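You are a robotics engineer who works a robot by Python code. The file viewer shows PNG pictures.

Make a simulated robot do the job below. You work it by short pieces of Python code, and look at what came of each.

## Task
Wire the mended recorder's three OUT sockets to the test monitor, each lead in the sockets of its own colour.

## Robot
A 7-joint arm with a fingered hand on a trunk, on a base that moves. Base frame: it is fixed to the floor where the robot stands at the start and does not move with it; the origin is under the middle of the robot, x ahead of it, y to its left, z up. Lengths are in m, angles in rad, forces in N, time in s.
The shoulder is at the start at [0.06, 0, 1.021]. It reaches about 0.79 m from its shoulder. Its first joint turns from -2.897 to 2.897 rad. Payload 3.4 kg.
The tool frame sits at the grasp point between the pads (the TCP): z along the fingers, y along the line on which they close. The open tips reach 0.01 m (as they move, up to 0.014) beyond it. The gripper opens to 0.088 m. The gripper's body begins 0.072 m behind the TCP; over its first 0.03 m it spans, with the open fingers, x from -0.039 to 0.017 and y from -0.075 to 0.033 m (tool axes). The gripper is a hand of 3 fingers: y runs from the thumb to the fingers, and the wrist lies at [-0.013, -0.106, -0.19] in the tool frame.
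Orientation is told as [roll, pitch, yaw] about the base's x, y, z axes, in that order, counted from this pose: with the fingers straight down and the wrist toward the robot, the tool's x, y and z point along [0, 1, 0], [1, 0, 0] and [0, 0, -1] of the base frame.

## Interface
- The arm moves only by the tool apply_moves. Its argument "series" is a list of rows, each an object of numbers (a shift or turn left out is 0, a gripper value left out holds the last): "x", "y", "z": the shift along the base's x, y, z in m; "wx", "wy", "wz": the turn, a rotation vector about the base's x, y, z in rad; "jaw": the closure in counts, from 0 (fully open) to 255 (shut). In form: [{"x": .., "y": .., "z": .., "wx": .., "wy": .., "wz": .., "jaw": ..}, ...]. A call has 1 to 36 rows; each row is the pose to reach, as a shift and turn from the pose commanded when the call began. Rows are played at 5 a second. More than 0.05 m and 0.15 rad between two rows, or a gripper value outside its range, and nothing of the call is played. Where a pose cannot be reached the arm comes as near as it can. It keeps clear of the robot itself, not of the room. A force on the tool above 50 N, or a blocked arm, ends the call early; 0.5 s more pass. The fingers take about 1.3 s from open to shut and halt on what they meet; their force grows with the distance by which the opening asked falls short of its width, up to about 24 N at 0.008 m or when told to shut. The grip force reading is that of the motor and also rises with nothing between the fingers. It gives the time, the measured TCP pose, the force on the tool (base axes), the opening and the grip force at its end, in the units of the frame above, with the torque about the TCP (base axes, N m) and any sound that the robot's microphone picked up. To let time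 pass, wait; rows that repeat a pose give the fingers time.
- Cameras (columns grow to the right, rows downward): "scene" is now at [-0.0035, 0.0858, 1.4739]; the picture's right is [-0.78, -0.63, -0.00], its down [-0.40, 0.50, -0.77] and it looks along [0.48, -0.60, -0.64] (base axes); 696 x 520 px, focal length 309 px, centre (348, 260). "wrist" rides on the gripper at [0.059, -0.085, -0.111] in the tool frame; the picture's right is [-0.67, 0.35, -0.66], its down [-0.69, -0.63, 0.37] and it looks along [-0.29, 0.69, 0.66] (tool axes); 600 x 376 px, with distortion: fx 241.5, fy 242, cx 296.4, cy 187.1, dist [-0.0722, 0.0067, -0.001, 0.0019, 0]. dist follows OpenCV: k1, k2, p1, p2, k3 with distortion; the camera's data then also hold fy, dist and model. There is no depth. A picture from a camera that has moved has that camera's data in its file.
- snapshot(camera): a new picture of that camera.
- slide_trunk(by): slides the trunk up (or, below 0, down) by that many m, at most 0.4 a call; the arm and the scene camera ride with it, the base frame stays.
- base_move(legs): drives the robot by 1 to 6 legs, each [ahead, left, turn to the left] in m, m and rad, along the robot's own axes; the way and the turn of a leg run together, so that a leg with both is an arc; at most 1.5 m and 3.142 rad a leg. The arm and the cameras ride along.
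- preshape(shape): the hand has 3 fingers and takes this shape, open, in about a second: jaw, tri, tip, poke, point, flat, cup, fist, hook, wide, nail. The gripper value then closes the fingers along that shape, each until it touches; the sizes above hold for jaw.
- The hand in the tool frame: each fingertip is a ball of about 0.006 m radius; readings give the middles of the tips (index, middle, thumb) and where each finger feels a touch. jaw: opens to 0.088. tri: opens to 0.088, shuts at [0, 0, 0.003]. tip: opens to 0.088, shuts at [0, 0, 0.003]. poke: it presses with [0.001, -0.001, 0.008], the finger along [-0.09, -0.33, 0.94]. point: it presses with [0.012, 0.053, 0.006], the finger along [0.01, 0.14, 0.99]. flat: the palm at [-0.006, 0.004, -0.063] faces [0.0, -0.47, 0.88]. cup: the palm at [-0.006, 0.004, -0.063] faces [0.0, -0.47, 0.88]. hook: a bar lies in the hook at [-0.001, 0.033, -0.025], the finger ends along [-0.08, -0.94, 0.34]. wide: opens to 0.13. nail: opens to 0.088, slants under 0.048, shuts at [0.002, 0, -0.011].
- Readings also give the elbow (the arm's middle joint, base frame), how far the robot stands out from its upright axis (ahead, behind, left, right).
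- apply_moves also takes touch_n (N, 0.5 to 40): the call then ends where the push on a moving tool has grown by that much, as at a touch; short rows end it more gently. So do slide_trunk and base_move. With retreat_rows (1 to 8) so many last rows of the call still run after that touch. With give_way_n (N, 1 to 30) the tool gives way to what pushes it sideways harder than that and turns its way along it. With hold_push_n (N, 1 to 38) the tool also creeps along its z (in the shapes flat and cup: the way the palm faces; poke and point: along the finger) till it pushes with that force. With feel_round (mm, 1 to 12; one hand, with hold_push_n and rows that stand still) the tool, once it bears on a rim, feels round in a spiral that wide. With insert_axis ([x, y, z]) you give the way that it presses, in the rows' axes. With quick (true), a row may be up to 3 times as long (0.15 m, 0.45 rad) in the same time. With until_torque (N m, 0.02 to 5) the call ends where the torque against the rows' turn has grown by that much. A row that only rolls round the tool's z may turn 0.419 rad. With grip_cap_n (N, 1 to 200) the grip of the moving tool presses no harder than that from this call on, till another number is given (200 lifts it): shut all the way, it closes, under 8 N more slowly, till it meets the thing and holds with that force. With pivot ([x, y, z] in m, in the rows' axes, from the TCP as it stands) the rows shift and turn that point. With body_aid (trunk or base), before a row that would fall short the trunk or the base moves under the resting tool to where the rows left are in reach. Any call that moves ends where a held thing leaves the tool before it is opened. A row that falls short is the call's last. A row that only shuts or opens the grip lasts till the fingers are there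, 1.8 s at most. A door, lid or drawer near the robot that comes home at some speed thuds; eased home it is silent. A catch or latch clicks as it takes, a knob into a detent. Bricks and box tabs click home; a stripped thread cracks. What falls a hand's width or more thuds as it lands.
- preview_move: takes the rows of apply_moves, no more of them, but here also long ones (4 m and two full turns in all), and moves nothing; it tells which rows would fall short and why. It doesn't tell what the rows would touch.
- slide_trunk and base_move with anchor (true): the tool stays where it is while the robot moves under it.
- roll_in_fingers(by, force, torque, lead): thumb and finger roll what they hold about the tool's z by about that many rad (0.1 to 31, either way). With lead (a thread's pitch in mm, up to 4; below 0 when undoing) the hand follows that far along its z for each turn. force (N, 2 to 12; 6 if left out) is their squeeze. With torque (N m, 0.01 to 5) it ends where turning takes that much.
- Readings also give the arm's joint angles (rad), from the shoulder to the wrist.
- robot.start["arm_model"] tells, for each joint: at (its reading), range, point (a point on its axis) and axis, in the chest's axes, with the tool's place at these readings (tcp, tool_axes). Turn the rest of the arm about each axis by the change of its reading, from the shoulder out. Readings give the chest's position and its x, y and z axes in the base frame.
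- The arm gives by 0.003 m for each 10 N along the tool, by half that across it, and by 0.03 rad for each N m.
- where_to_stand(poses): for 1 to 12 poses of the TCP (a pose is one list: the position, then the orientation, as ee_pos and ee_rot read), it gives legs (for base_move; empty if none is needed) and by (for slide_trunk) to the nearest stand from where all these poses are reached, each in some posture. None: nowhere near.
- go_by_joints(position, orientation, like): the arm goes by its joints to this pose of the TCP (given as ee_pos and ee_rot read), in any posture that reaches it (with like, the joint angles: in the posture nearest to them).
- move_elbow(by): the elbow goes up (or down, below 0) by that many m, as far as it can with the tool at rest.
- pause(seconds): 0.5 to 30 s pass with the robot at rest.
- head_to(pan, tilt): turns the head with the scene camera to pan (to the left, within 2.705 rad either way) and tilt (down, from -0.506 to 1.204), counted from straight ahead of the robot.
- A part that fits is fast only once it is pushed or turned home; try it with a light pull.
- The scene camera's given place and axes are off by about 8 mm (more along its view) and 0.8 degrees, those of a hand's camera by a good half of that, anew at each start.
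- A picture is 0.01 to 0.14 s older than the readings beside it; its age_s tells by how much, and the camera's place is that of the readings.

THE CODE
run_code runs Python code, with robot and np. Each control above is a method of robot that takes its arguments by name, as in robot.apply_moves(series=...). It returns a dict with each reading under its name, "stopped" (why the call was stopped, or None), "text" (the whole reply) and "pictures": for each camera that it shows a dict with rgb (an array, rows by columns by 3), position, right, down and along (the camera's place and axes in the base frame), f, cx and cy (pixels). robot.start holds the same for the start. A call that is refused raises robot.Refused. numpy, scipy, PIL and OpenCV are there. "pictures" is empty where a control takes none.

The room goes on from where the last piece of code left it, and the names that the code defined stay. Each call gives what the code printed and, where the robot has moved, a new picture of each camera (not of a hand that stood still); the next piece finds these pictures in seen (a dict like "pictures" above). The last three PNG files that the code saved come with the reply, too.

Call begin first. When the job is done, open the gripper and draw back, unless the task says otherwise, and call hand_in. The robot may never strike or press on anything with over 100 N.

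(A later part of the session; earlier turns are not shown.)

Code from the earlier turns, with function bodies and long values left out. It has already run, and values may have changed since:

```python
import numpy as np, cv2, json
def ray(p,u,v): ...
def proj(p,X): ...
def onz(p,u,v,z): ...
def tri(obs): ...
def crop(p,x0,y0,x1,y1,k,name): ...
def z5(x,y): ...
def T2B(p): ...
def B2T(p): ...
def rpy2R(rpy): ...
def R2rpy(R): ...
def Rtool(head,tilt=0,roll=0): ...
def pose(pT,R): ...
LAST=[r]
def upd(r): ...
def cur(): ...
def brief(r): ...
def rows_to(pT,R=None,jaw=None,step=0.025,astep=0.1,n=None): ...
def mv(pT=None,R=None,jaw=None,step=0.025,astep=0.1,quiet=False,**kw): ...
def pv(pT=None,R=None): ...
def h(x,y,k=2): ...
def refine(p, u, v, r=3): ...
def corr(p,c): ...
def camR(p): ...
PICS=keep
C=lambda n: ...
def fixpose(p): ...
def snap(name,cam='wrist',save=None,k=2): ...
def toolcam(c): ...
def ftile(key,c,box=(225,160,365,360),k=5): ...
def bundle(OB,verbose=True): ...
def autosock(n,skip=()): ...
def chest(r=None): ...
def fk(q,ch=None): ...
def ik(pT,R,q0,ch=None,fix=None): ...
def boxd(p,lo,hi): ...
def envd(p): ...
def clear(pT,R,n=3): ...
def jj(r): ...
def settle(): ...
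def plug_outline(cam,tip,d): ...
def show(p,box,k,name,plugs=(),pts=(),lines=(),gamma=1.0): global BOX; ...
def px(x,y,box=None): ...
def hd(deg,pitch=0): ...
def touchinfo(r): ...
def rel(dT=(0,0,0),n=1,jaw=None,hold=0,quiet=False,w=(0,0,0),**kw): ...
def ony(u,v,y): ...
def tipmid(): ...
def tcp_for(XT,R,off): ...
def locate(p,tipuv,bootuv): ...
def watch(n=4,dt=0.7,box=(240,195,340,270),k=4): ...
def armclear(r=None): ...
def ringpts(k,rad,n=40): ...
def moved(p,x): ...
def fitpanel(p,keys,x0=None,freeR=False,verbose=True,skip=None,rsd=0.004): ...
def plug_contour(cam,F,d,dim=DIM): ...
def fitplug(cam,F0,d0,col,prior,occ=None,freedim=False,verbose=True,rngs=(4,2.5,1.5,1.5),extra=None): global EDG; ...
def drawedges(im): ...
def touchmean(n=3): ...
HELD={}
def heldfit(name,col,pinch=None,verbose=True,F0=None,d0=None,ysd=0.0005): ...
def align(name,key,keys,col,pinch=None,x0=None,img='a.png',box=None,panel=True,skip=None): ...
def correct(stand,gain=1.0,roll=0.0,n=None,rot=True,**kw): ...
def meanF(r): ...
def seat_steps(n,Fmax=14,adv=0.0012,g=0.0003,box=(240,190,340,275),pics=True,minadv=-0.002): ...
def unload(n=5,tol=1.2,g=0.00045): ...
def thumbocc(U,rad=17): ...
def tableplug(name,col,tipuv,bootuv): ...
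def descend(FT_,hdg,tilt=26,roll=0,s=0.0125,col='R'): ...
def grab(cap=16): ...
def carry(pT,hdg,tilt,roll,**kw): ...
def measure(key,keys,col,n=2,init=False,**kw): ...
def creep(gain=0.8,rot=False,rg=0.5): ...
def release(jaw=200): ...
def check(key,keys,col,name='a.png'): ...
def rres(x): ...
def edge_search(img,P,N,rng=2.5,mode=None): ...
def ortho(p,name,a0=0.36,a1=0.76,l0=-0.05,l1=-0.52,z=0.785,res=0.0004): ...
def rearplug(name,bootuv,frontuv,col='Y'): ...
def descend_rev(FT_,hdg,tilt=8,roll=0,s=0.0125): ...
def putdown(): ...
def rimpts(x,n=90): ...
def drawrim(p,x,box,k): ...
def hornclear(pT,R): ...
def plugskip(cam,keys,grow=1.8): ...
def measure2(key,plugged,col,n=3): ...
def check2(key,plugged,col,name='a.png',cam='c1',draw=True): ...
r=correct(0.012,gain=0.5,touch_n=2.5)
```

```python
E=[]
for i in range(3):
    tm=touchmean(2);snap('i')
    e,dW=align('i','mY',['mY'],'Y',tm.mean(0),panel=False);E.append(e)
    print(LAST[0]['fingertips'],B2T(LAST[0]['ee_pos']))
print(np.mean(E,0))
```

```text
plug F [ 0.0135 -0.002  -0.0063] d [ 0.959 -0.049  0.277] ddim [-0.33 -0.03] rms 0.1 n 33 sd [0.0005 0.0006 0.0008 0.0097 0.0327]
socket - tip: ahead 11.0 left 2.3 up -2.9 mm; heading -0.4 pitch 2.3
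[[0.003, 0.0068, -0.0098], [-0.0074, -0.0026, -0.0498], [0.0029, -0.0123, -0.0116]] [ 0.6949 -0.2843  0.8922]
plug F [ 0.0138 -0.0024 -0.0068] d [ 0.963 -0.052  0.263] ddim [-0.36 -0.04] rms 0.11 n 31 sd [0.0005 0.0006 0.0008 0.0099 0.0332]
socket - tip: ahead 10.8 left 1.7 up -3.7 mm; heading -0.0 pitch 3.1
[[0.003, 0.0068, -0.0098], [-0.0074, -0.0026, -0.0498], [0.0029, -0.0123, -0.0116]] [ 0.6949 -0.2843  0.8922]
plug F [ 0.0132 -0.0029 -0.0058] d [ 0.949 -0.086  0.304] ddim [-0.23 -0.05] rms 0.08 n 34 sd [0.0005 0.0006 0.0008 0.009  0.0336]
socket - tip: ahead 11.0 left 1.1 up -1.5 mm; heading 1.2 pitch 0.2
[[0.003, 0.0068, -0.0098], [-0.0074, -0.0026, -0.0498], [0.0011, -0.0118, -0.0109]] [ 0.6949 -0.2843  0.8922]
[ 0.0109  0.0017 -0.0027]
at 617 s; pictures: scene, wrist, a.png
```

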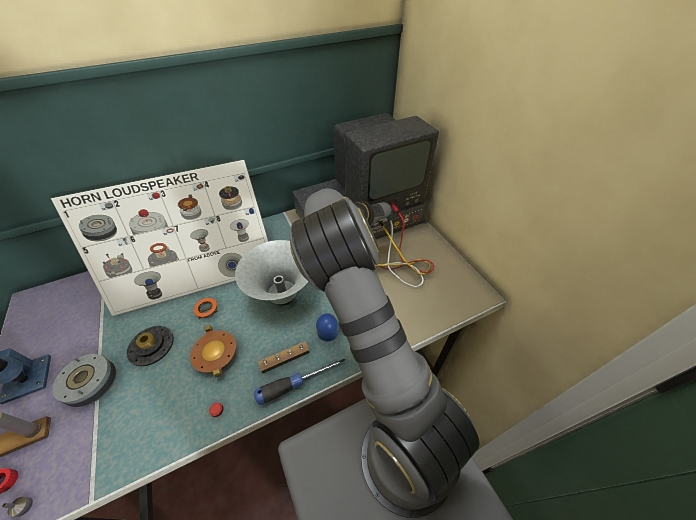

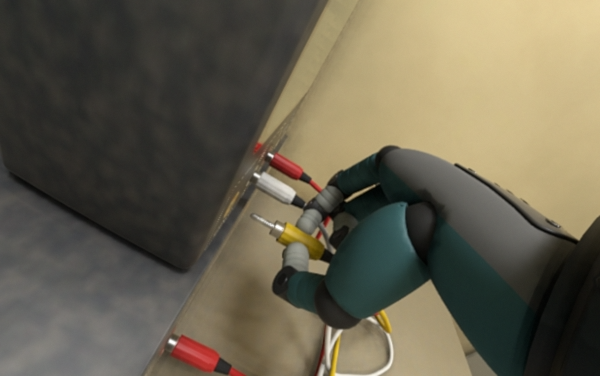

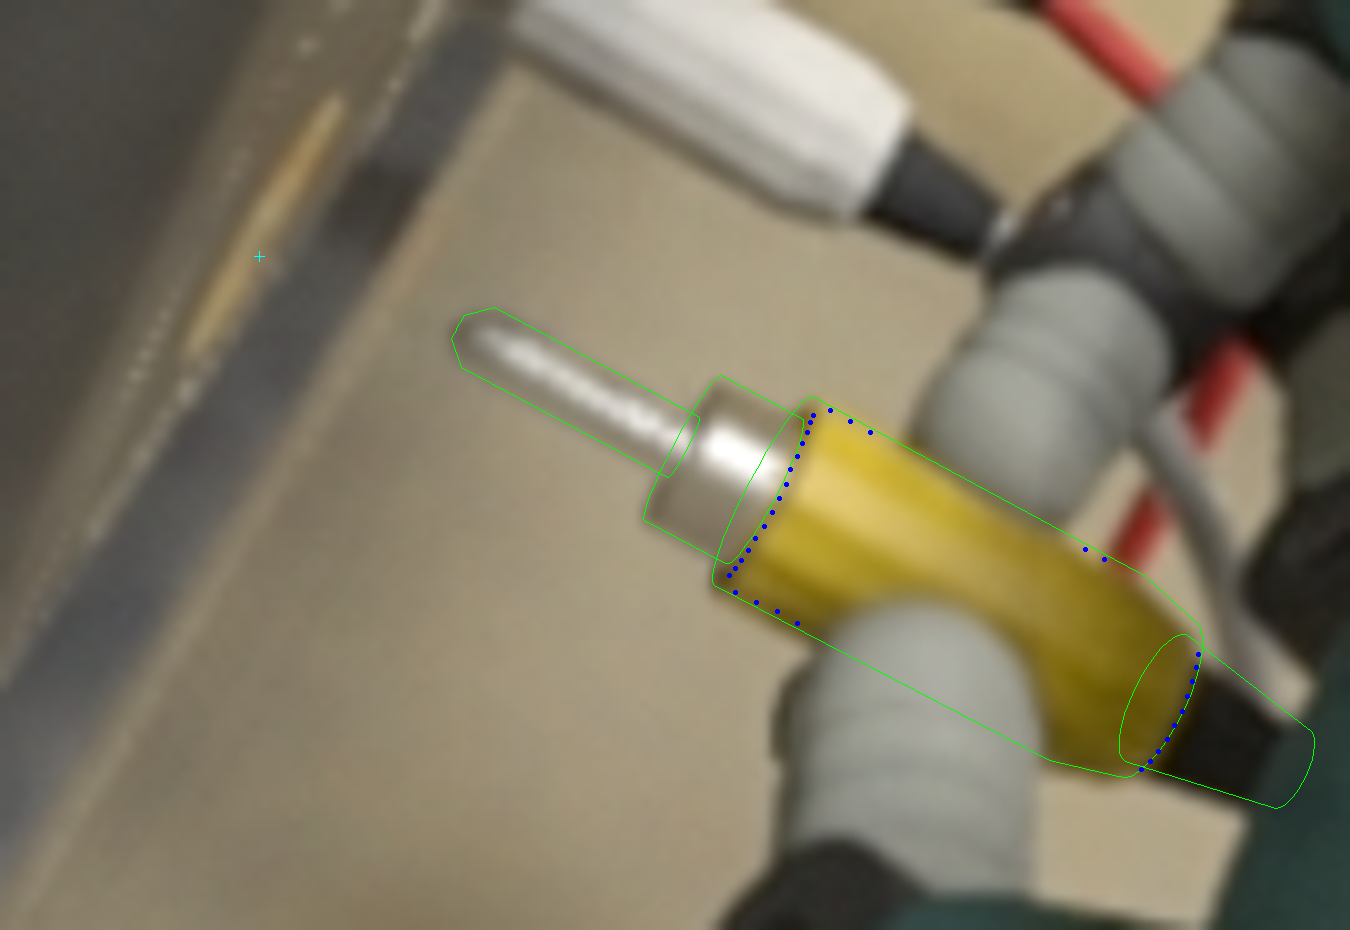

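```python
HELD['e']=np.array([0.0109,0.0014,-0.0022])
creep(1.0)
```

```text
clear there [(0.0212, 11, 'mon'), (0.0256, 12, 'mon')] seated [(0.0034, 11, 'mon'), (0.0087, 10, 'mon')]
t 621.6 pT [ 0.7096 -0.2821  0.8885] x [0.946 0.012 0.323] z [ 0.313 -0.275 -0.909] F_T [-0.9  0.1  0.1] w 0.0051 ff 9.9 stop stopped in row 11: the force on the tool changed by as much as was asked; the commanded pose now lies on the row's line, as far along as the tool got
   | touch: [[0.0034, 0.004, -0.011], -, [0.0034, -0.007, -0.0111]]
   | joints allow a turn about the tool's z of: [1.396, -0.524]
   | stopped in row 11: the force on the tool changed by as much as was asked; the commanded pose now lies on the row's line, as far along as the tool got
tips [[0.003, 0.0068, -0.0098], [-0.0074, -0.0026, -0.0498], [0.0026, -0.0107, -0.012]] touch [[0.0034, 0.004, -0.011], None, [0.0034, -0.007, -0.0111]] mean None
went [ 7.5462  0.4291 -0.2   ]
[-0.8174 -0.2704 -0.4   ]
at 622 s; pictures: scene, wrist, a.png
```

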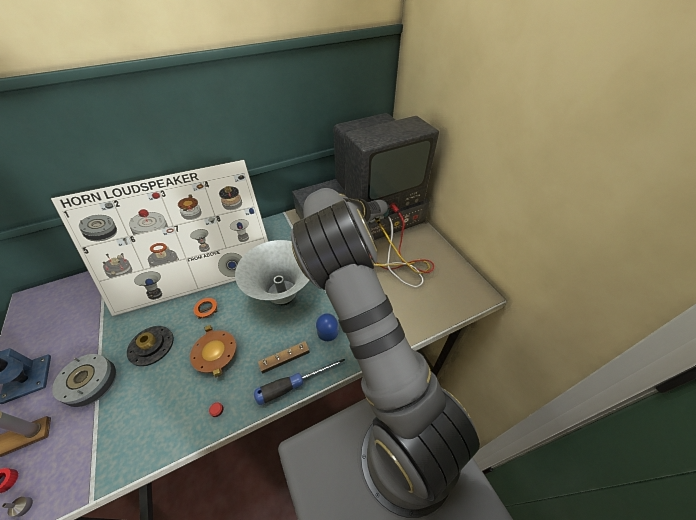

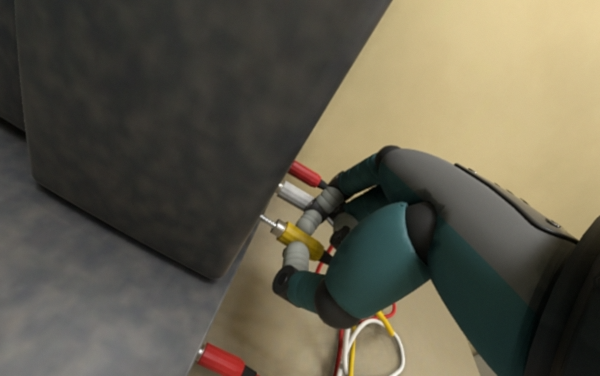

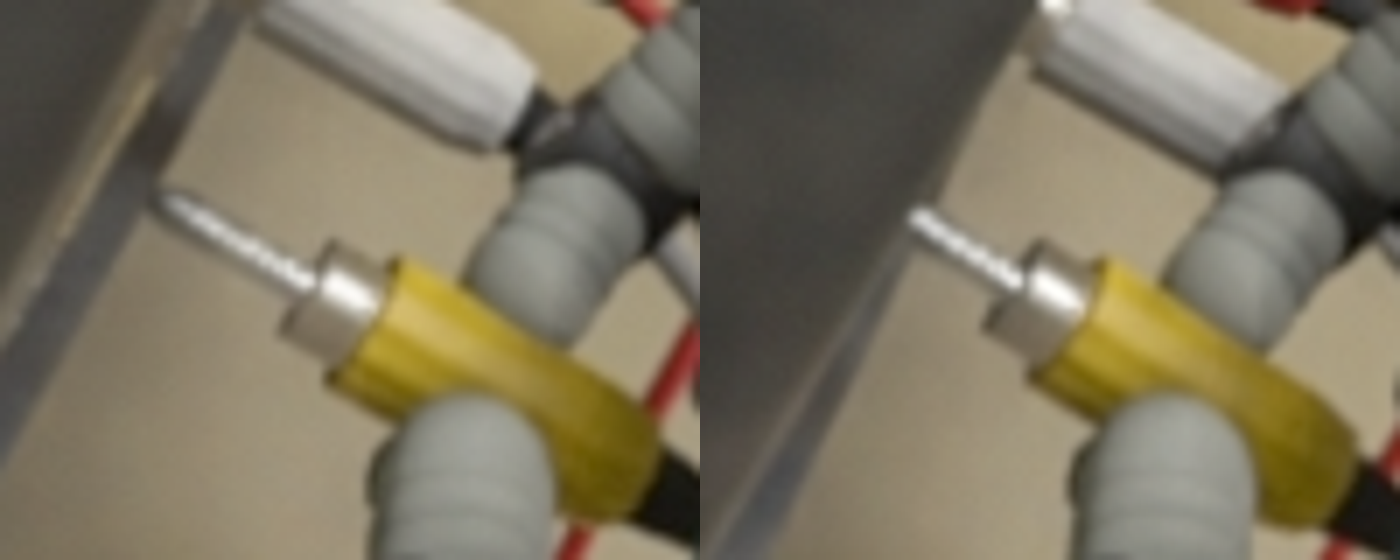

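```python
seat_steps(4,Fmax=15,adv=0.0016,g=0.00035)
print(LAST[0]['text'])
```

```text
0 step [ 1.6 -0.1 -0.1] pT [ 0.7105 -0.2818  0.8894] F [-3.   0.2 -0.2] ff 15.7 0.0034 0.0025 []
1 step [ 1.6  0.  -0.1] pT [ 0.7107 -0.2841  0.8889] F [-4.2 -0.9 -0.5] ff 16.1 0.0048 0.0025 []
2 step [ 1.6 -0.4 -0.2] pT [ 0.7129 -0.2821  0.8897] F [-3.5 -0.6 -0.3] ff 15.5 0.0037 0.0025 []
3 step [ 1.6 -0.2 -0.1] pT [ 0.7132 -0.2825  0.8899] F [-5.6  0.1 -0.2] ff 16.5 0.0044 0.0025 []
t: 626.1
ee_pos: [0.5649, -0.519, 0.8899]
ee_rot: [0.341, -0.265, -2.023]
force: [-6.0, 1.8, 1.1]
mean force: [-5.16, 2.06, -0.16]
ft_torque: [0.0, -0.06, 0.0]
width: 0.0048
finger_force: 16.5
shape: nail
fingertips: [[0.0044, 0.0072, -0.0115], [-0.0073, -0.0021, -0.0501], [0.0025, -0.0116, -0.0123]]
touch: [[0.0033, 0.004, -0.0109], -, [0.0031, -0.0068, -0.0106]]
joint angles: [-0.192, 0.766, -0.494, 1.539, 2.227, -0.716, -0.869]
elbow: [0.3671, -0.1711, 1.1881]
joints allow a turn about the tool's z of: [1.222, -0.524]
trunk travel left (down, up): [-0.494, 0.096]
robot x, y, heading: [0.1126, -0.1021, -0.369]
stands out: [0.617, 0.272, 0.257, 0.28]
chest position: [0.1123, -0.0966, 1.0216]
chest axes: [[0.9326, -0.361, 0.0008], [0.361, 0.9326, -0.0005], [-0.0005, 0.0008, 1.0]]
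head pan, tilt: [-0.449, 0.852]
at 626 s; pictures: scene, wrist, a.png
```

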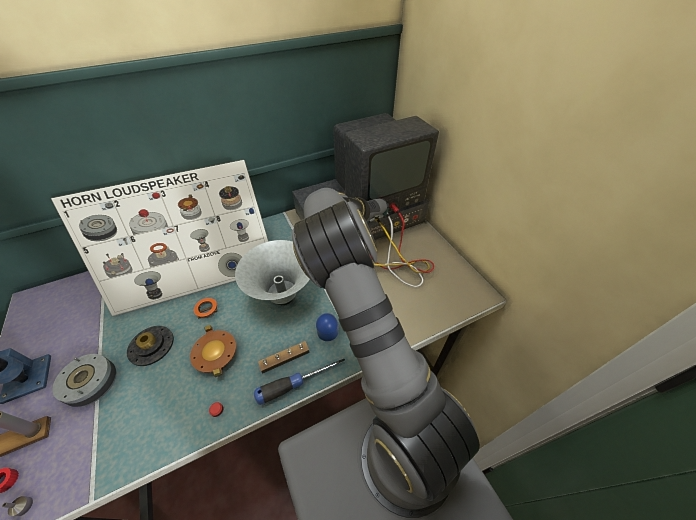

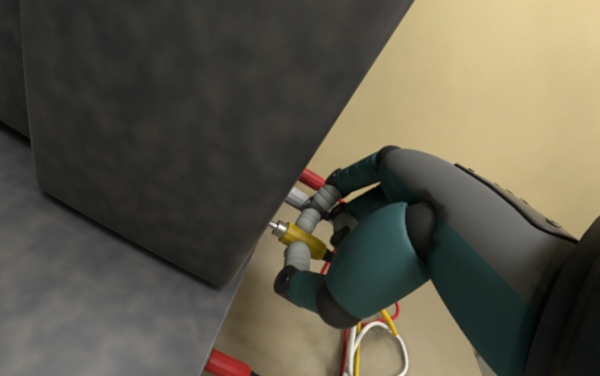

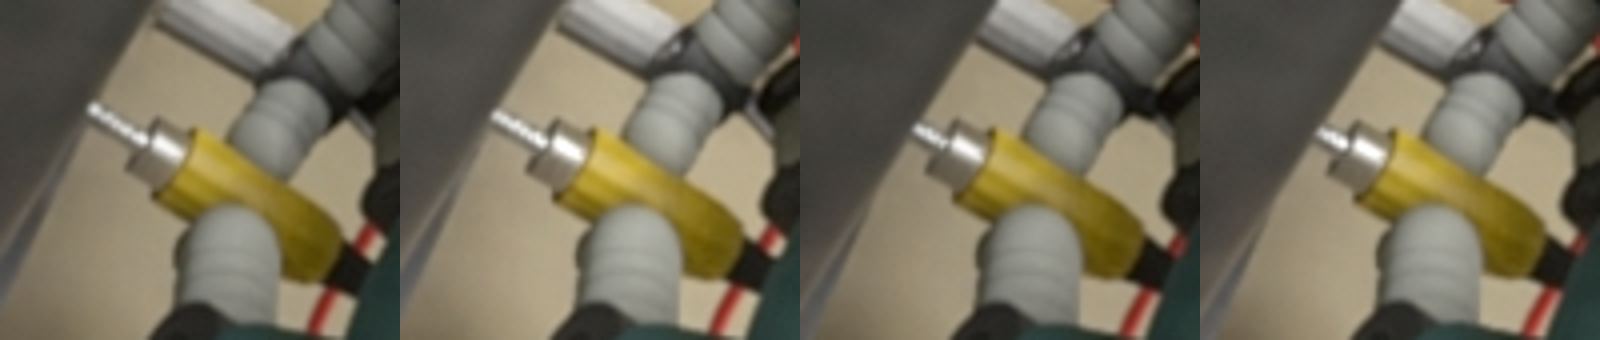

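```python
seat_steps(8,Fmax=16,adv=0.0017,g=0.00035)
print(LAST[0]['text'])
```

```text
0 step [ 1.7 -0.  -0.1] pT [ 0.714  -0.2828  0.8895] F [-8.   0.5  0.8] ff 16.2 0.0044 0.0004 []
1 step [1.7 0.1 0.3] pT [ 0.7162 -0.2837  0.8893] F [-10.4   1.5  -0.2] ff 15.9 0.0043 0.0004 []
2 step [ 1.7  0.5 -0.1] pT [ 0.7158 -0.2848  0.89  ] F [-12.3   1.4   0.6] ff 15.3 0.0043 0.0004 []
3 step [1.1 0.4 0.2] pT [ 0.7182 -0.2831  0.8907] F [-13.    1.4   0.7] ff 16.1 0.0043 0.0015 []
4 step [0.9 0.4 0.3] pT [ 0.7187 -0.2829  0.8904] F [-14.3   1.5   0.5] ff 16.1 0.0043 0.0015 []
5 step [0.5 0.4 0.2] pT [ 0.721  -0.2829  0.8888] F [-9.9  0.3 -0.5] ff 16.0 0.0043 0.0031 []
6 step [ 1.7  0.  -0.2] pT [ 0.7215 -0.2828  0.8887] F [-11.4   0.4   0.3] ff 16.0 0.0043 0.0031 []
7 step [1.4 0.1 0.1] pT [ 0.7222 -0.2823  0.8898] F [-13.9   0.8  -0.4] ff 15.7 0.0043 0.0031 []
t: 633.4
ee_pos: [0.5733, -0.5221, 0.8898]
ee_rot: [0.34, -0.267, -2.024]
force: [-12.8, 6.5, -1.3]
mean force: [-12.7, 5.74, -0.37]
ft_torque: [-0.07, -0.06, 0.06]
width: 0.005
finger_force: 15.7
shape: nail
fingertips: [[0.0043, 0.0069, -0.0099], [-0.0073, -0.0021, -0.0501], [0.0031, -0.0114, -0.0121]]
touch: [[0.0049, 0.004, -0.011], -, [0.0035, -0.0073, -0.0101]]
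joint angles: [-0.175, 0.792, -0.473, 1.487, 2.244, -0.742, -0.892]
elbow: [0.3703, -0.1756, 1.1813]
joints allow a turn about the tool's z of: [1.047, -0.524]
trunk travel left (down, up): [-0.494, 0.096]
robot x, y, heading: [0.1126, -0.1021, -0.369]
stands out: [0.625, 0.272, 0.257, 0.28]
chest position: [0.1118, -0.0953, 1.0212]
chest axes: [[0.9325, -0.3611, 0.0017], [0.3611, 0.9325, -0.0005], [-0.0014, 0.0011, 1.0]]
head pan, tilt: [-0.449, 0.852]
at 633 s; pictures: scene, wrist, a.png
```

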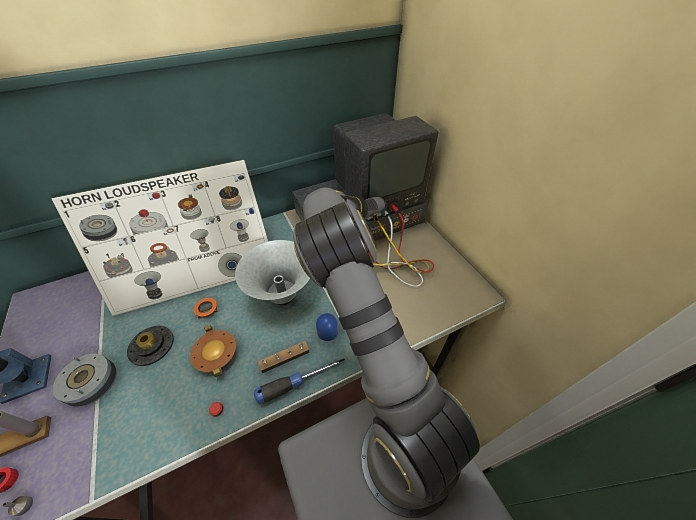

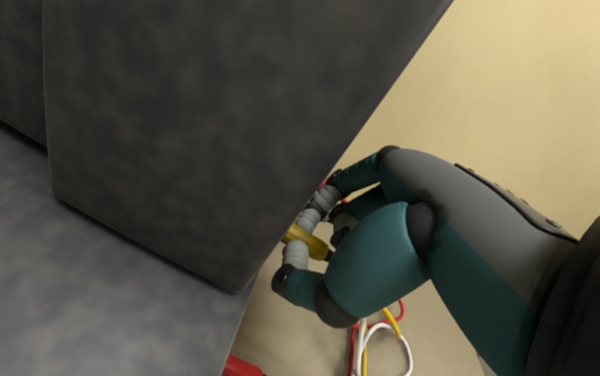

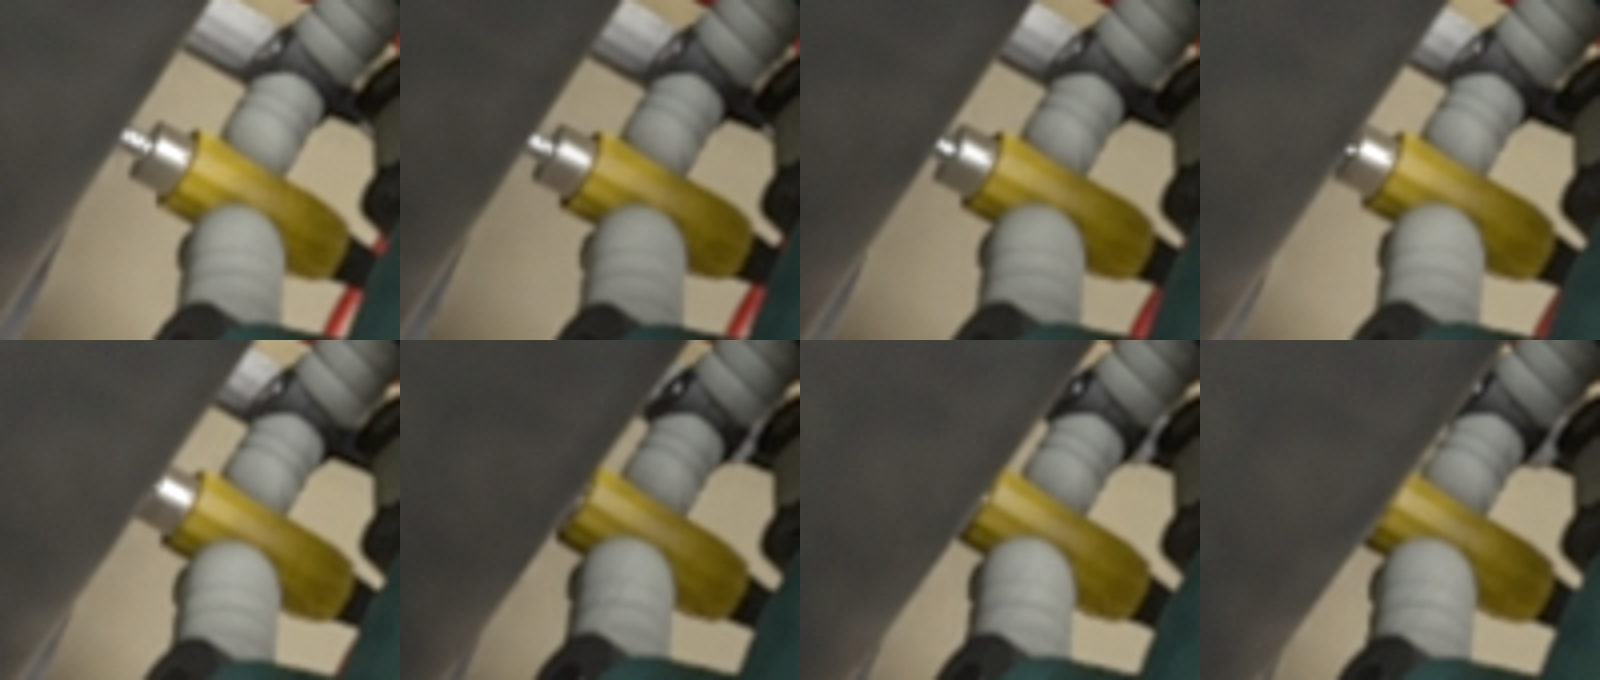

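```python
seat_steps(2,Fmax=16.5,adv=0.0012,g=0.00035,pics=False)
release(jaw=208)
snap('c1');check2('mY',['mY','mW','mR'],'Y');print(armclear())
```

```text
0 step [ 0.8  0.2 -0.1] pT [ 0.7229 -0.2825  0.89  ] F [-14.9  -0.5  -1.2] ff 15.8 0.0043 0.0031 []
1 step [ 0.5 -0.2 -0.4] pT [ 0.7235 -0.2827  0.8899] F [-14.9   0.7   0.2] ff 16.1 0.0043 0.0031 []
unload [-3.5 -2.   1.3] [ 0.7204 -0.2826  0.8886]
unload [-1.3 -0.8  0.6] [ 0.72   -0.2825  0.8886]
t 639.2 pT [ 0.7204 -0.2822  0.8883] x [0.947 0.009 0.321] z [ 0.311 -0.277 -0.909] F_T [ 0.1  0.5 -0.3] w 0.0162 ff 0.1 stop None
   | mean force: [-0.57, -0.2, 0.4]
   | joints allow a turn about the tool's z of: [1.222, -0.524]
tips [[0.0009, 0.0144, -0.0097], [-0.0077, -0.0029, -0.04], [0.0023, -0.0148, -0.0119]] touch None mean [-0.5 -0.4  0.4]
panel dT mm [-0.02  0.07 -1.02] rot [ 0.0012 -0.0003  0.0029] dR -0.01 sd [0.51 0.79 1.01] rms 0.17 n 53
mY barrel front to panel mm 5.02 dir [ 0.9993 -0.0257  0.0253]
((0.101, 'horn'), [(0.0511, 11, 'mon')])
at 643 s; pictures: scene, wrist, a.png
```

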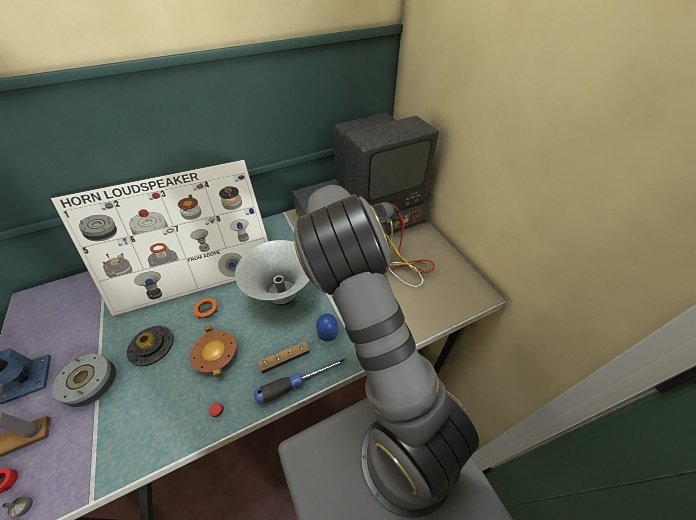

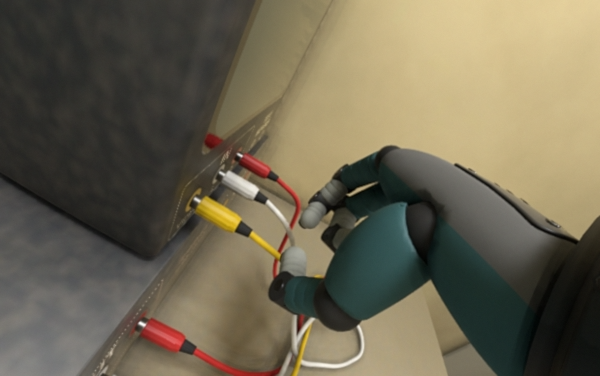

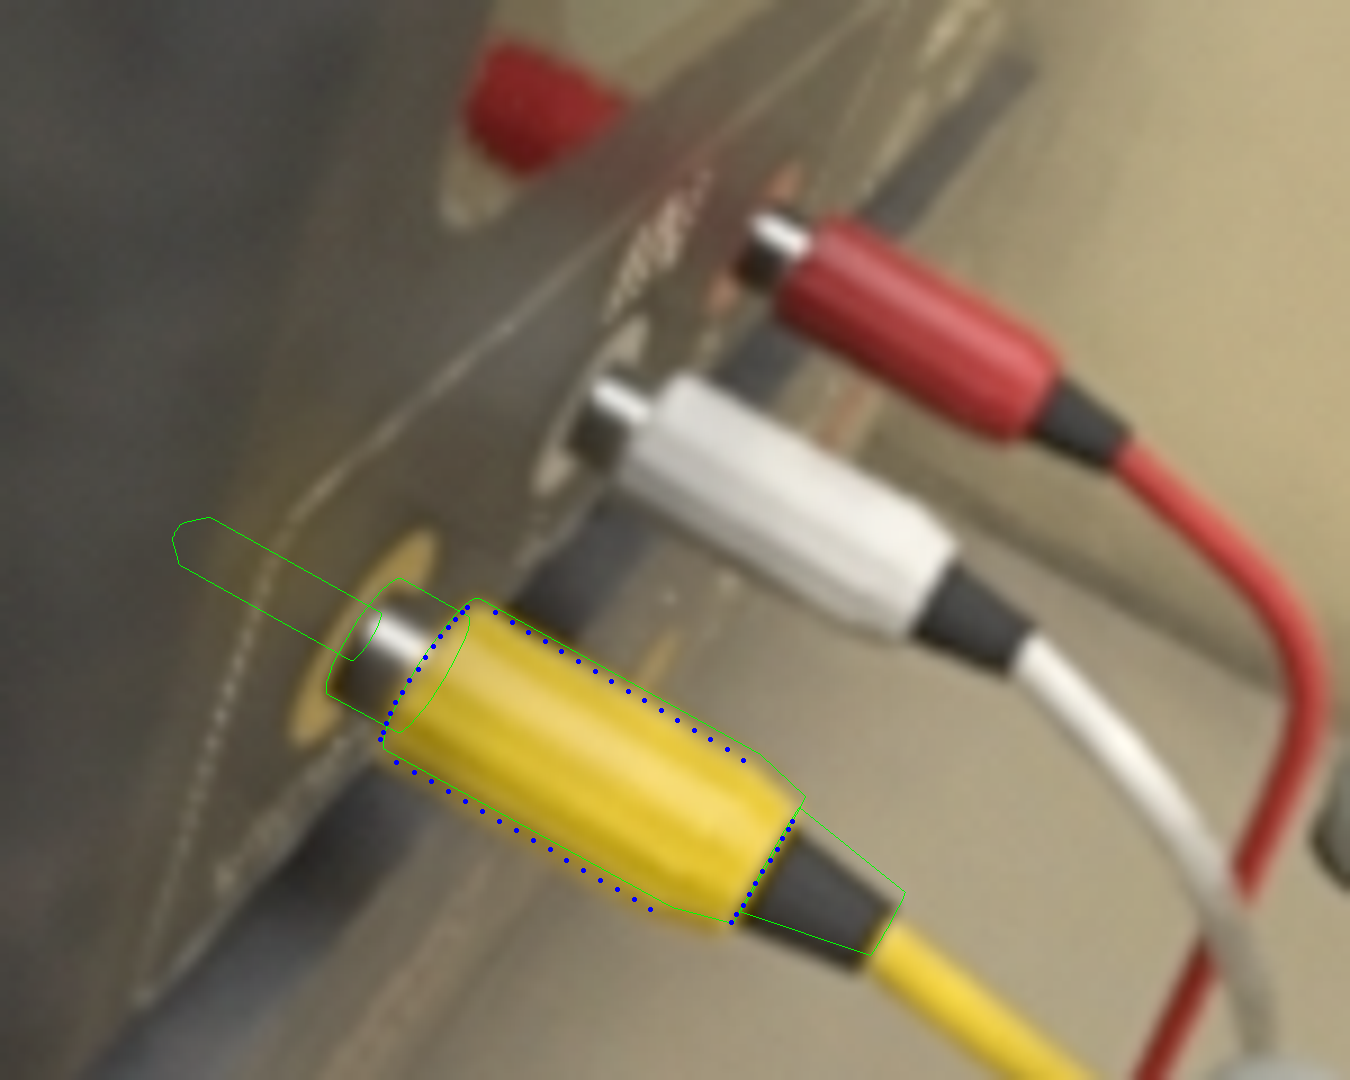

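```python
for k,c in (('mW','W'),('mR','R')):
    try: check2(k,['mY','mW','mR'],c,draw=False)
    except Exception as e: print(k,e)
r=mv([0.645,-0.27,0.925],Rtool(0,20,-5),step=0.012,touch_n=4);jj(r);print(armclear())
settle();snap('c2');show(C('c2'),(0,40,400,376),3,'a.png')
print(clear([0.645,-0.205,0.885],Rtool(0,20,-3),3),hornclear([0.645,-0.205,0.885],Rtool(0,20,-3)))
```

```text
mW barrel front to panel mm 4.68 dir [ 0.9996 -0.0247  0.0147]
mR barrel front to panel mm 5.06 dir [0.9998 0.0029 0.0182]
t 644.9 pT [ 0.6473 -0.2687  0.9238] x [0.938 0.029 0.346] z [ 0.347 -0.082 -0.934] F_T [-0.7 -0.2 -0.9] w 0.0162 ff 0.1 stop None
   | joints allow a turn about the tool's z of: [4.887, -0.349]
[-0.161, 0.372, -0.478, 1.909, 2.215, -0.574, -0.993] [ 0.324 -0.045  1.253]
((0.131, 'mon'), [(0.0795, 11, 'mon')])
[(0.0811, 5, 'horn'), (0.082, 11, 'rec'), (0.0822, 6, 'horn')] (np.float64(0.0907), np.float64(0.1085), np.float64(0.095))
at 645 s; pictures: scene, wrist, a.png
```

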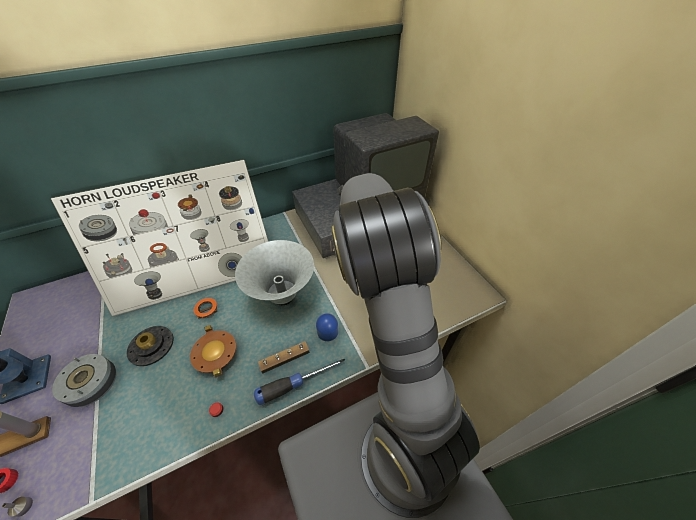

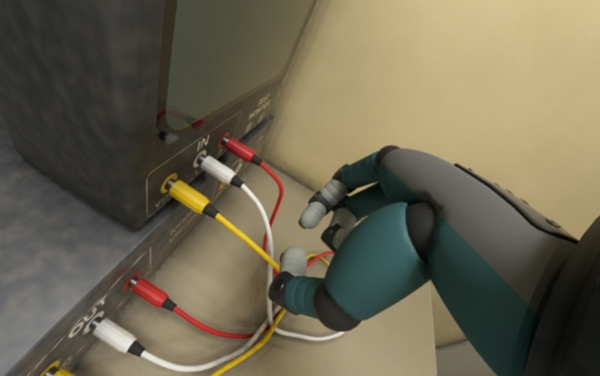

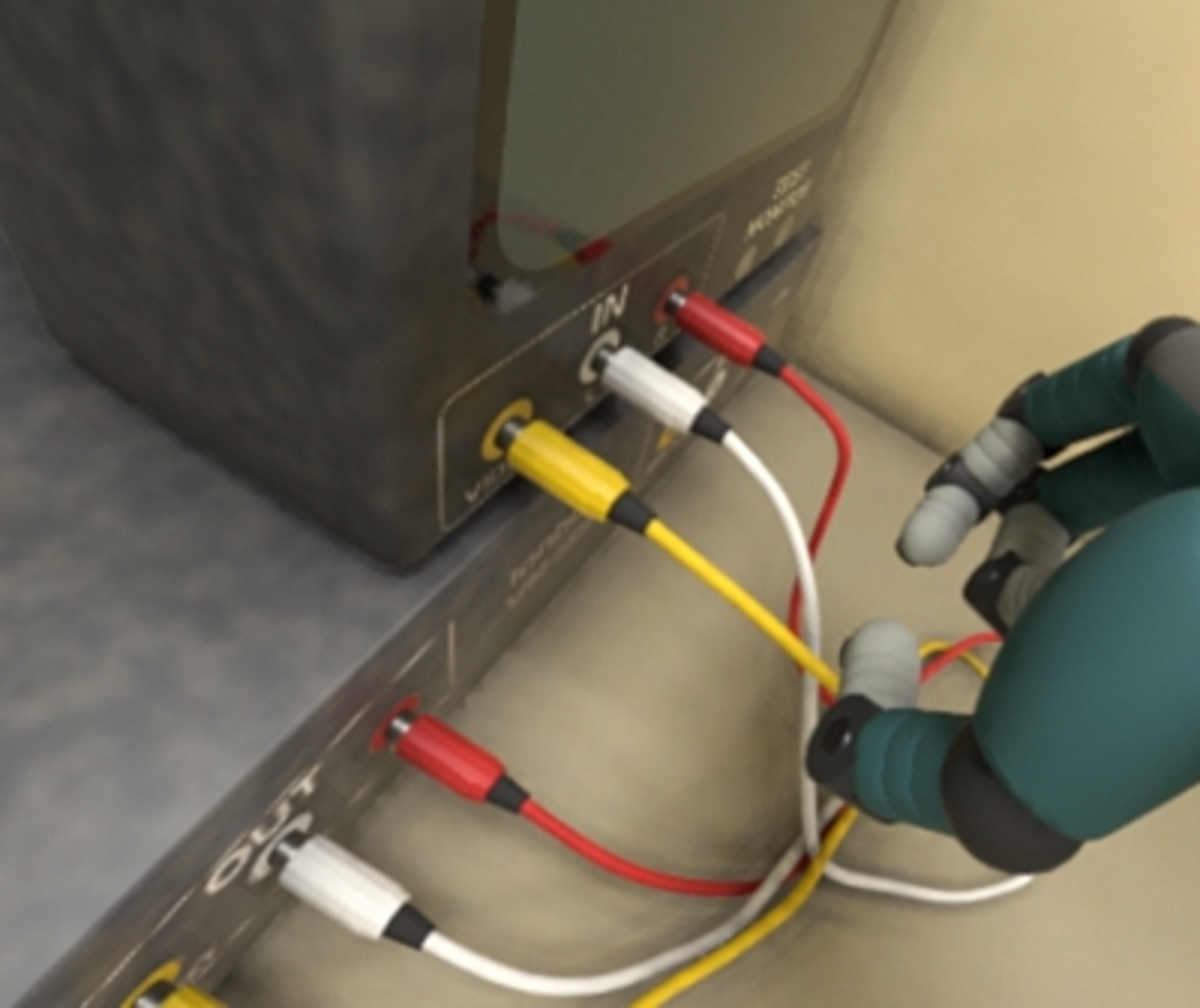

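```python
r=mv([0.645,-0.205,0.925],Rtool(0,20,-3),step=0.012,touch_n=4,quiet=True)
r=mv([0.645,-0.195,0.89],Rtool(0,20,-3),step=0.012,touch_n=3);jj(r);print(armclear())
settle();snap('c2')
for k,c in (('oY','Y'),('oW','W'),('oR','R')):
    try: check2(k,['oY','oW','oR'],c,cam='c2',draw=False)
    except Exception as e: print(k,e)
show(C('c2'),(40,40,380,340),4,'a.png')
```

```text
t 650.5 pT [ 0.6466 -0.1956  0.8908] x [0.941 0.016 0.339] z [ 0.339 -0.043 -0.94 ] F_T [-0.   0.4  0.2] w 0.0162 ff 0.0 stop None
   | joints allow a turn about the tool's z of: [4.712, -0.524]
[-0.325, 0.4, -0.457, 1.979, 2.211, -0.628, -0.805] [ 0.327 -0.023  1.249]
((0.106, 'horn'), [(0.078, 6, 'horn')])
oY barrel front to panel mm 5.2 dir [ 1.     -0.0035  0.0025]
oW barrel front to panel mm 4.94 dir [ 0.9998 -0.0141  0.0129]
oR barrel front to panel mm 5.22 dir [ 0.9996 -0.0173  0.0214]
at 651 s; pictures: scene, wrist, a.png
```

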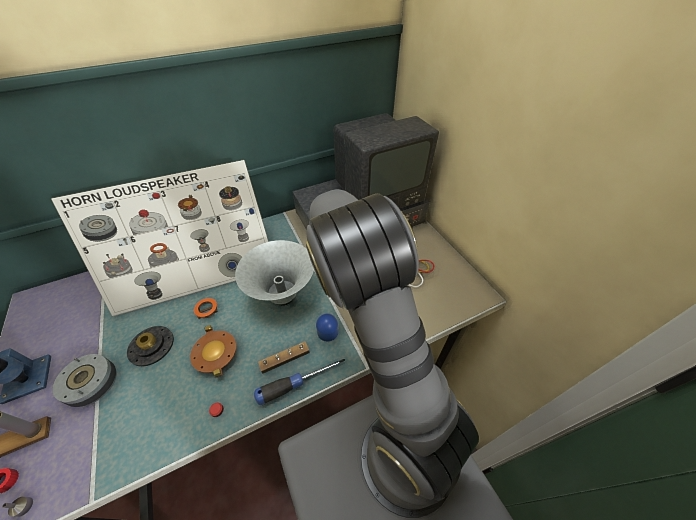

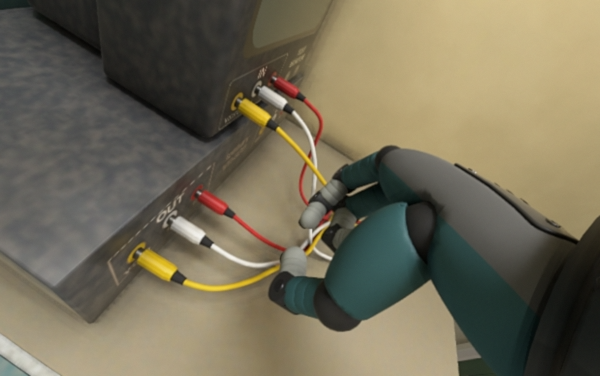

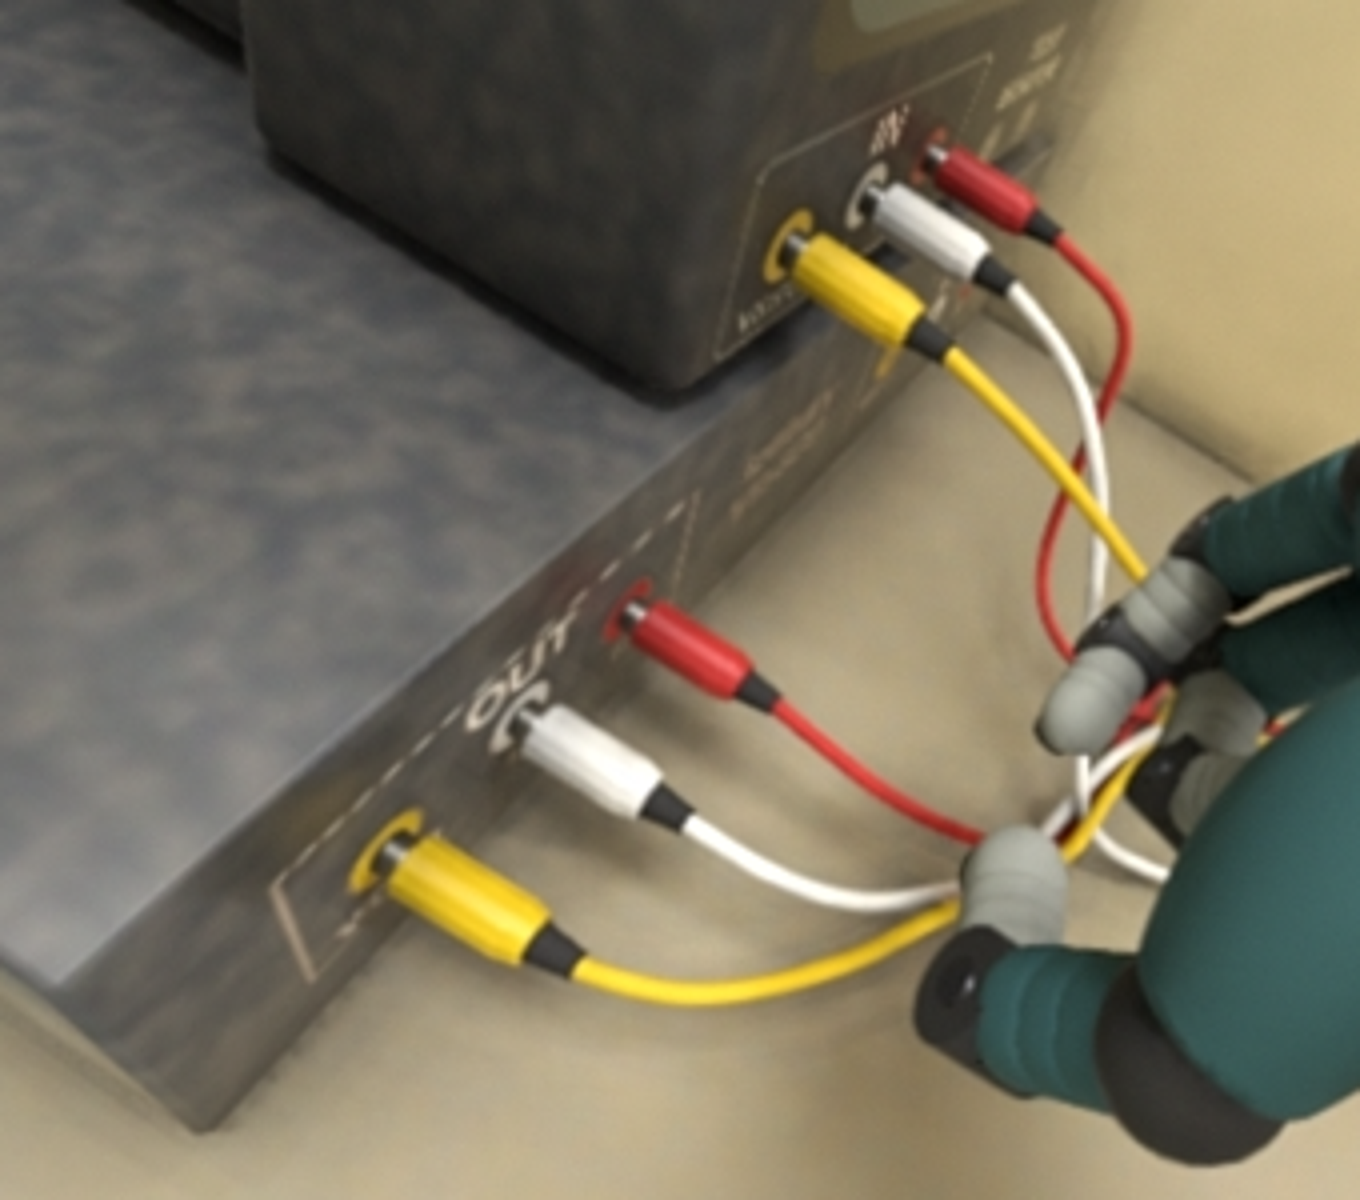

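```python
r=mv([0.62,-0.21,0.95],Rtool(0,20,0),step=0.015,touch_n=4,quiet=True);jj(r)
r=mv([0.54,-0.28,0.98],Rtool(0,20,0),step=0.02,touch_n=4,quiet=True);jj(r);print(armclear())
r=rel(jaw=0,hold=4);print(armclear())
r=upd(robot.pause(seconds=3))
snap('f1');snap('f2','scene')
ortho(C('f1'),'c.png')
show(PICS['f2'],(230,100,520,380),4,'a.png')
```

```text
[-0.271, 0.166, -0.449, 2.032, 2.288, -0.712, -1.009] [ 0.277 -0.045  1.273]
[-0.148, -0.122, -0.557, 2.215, 2.206, -0.654, -1.218] [ 0.197 -0.068  1.283]
((0.223, 'mon'), [(0.1617, 0, 'mon')])
t 664.9 pT [ 0.5409 -0.2794  0.9796] x [ 0.938 -0.     0.348] z [ 0.348 -0.002 -0.938] F_T [ 0.2 -0.8 -0.7] w 0.0832 ff 0.0 stop None
   | mean force: [-0.08, -0.01, -0.02]
   | joints allow a turn about the tool's z of: [5.061, -1.396]
tips [[-0.0001, 0.0492, 0.0016], [-0.0077, -0.0029, -0.04], [0.0001, -0.0505, 0.0007]] touch None mean [-0.1 -0.  -0. ]
((0.223, 'mon'), [(0.1616, 0, 'mon')])
at 668 s; pictures: scene, wrist, c.png, a.png
```

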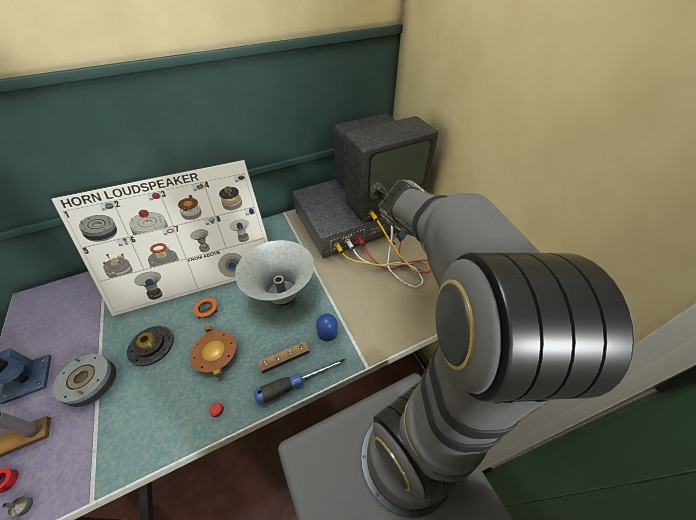

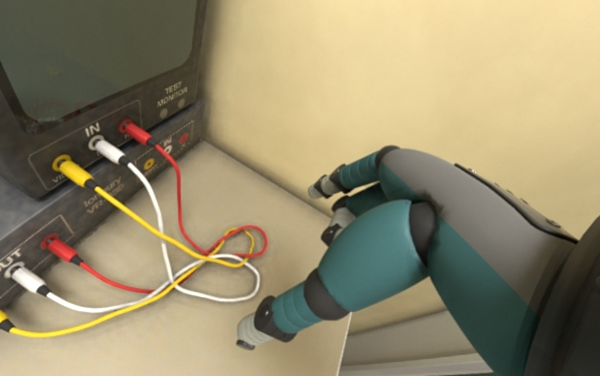

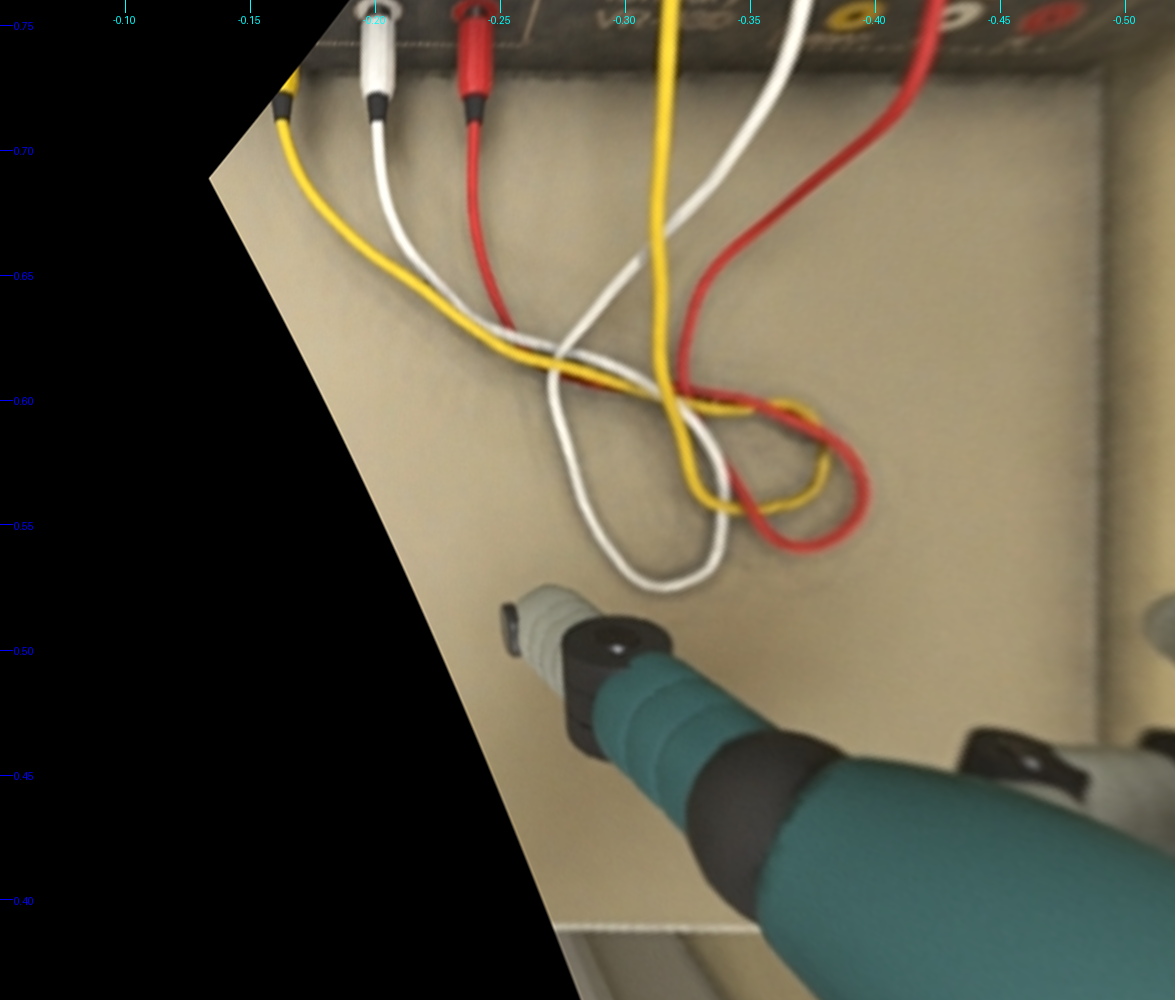

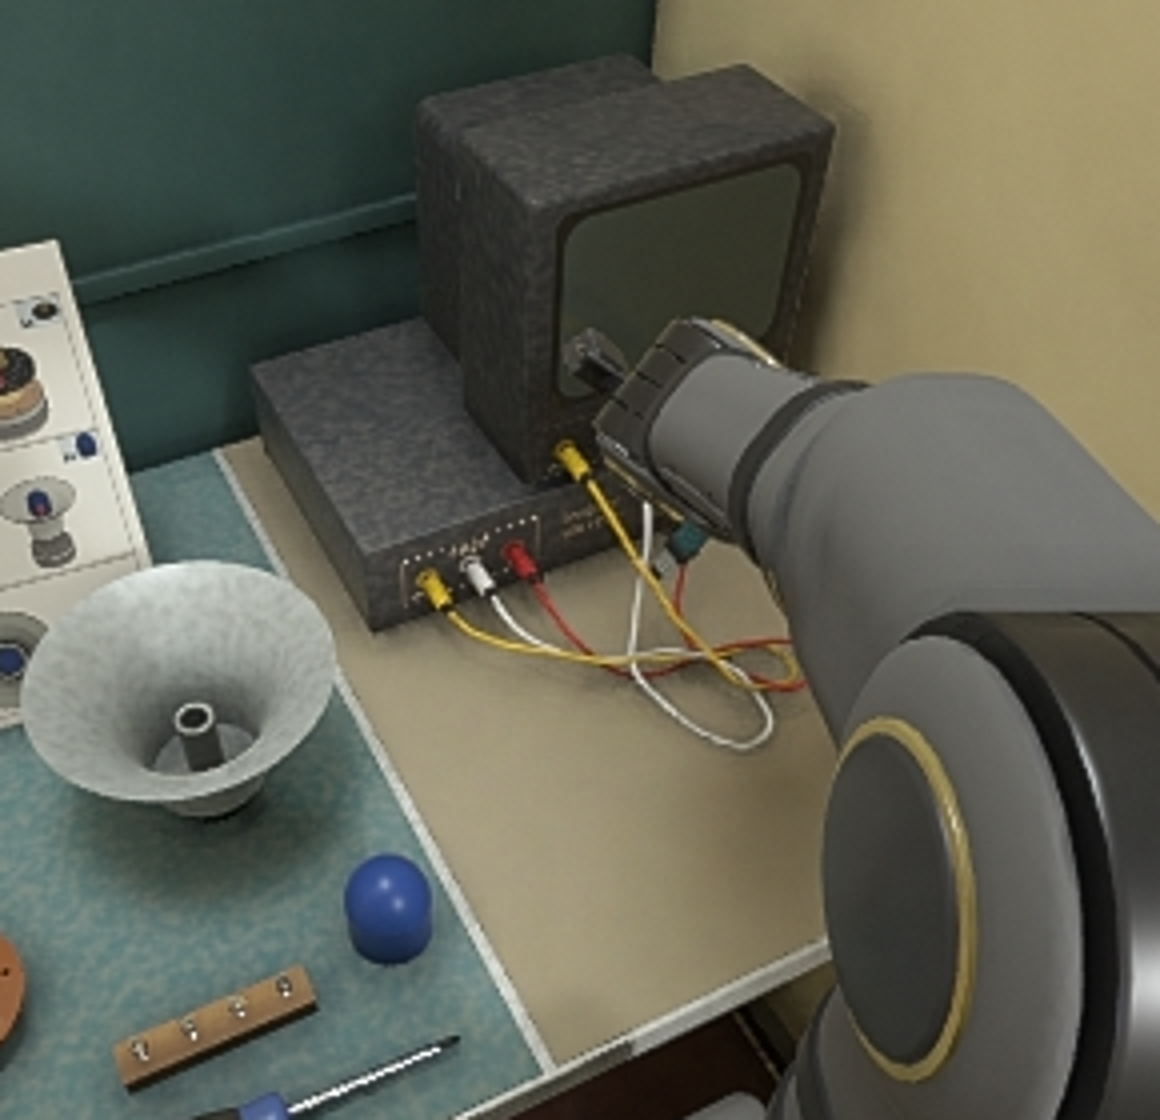

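Request:
hand_in()

```text
Handed in.
```

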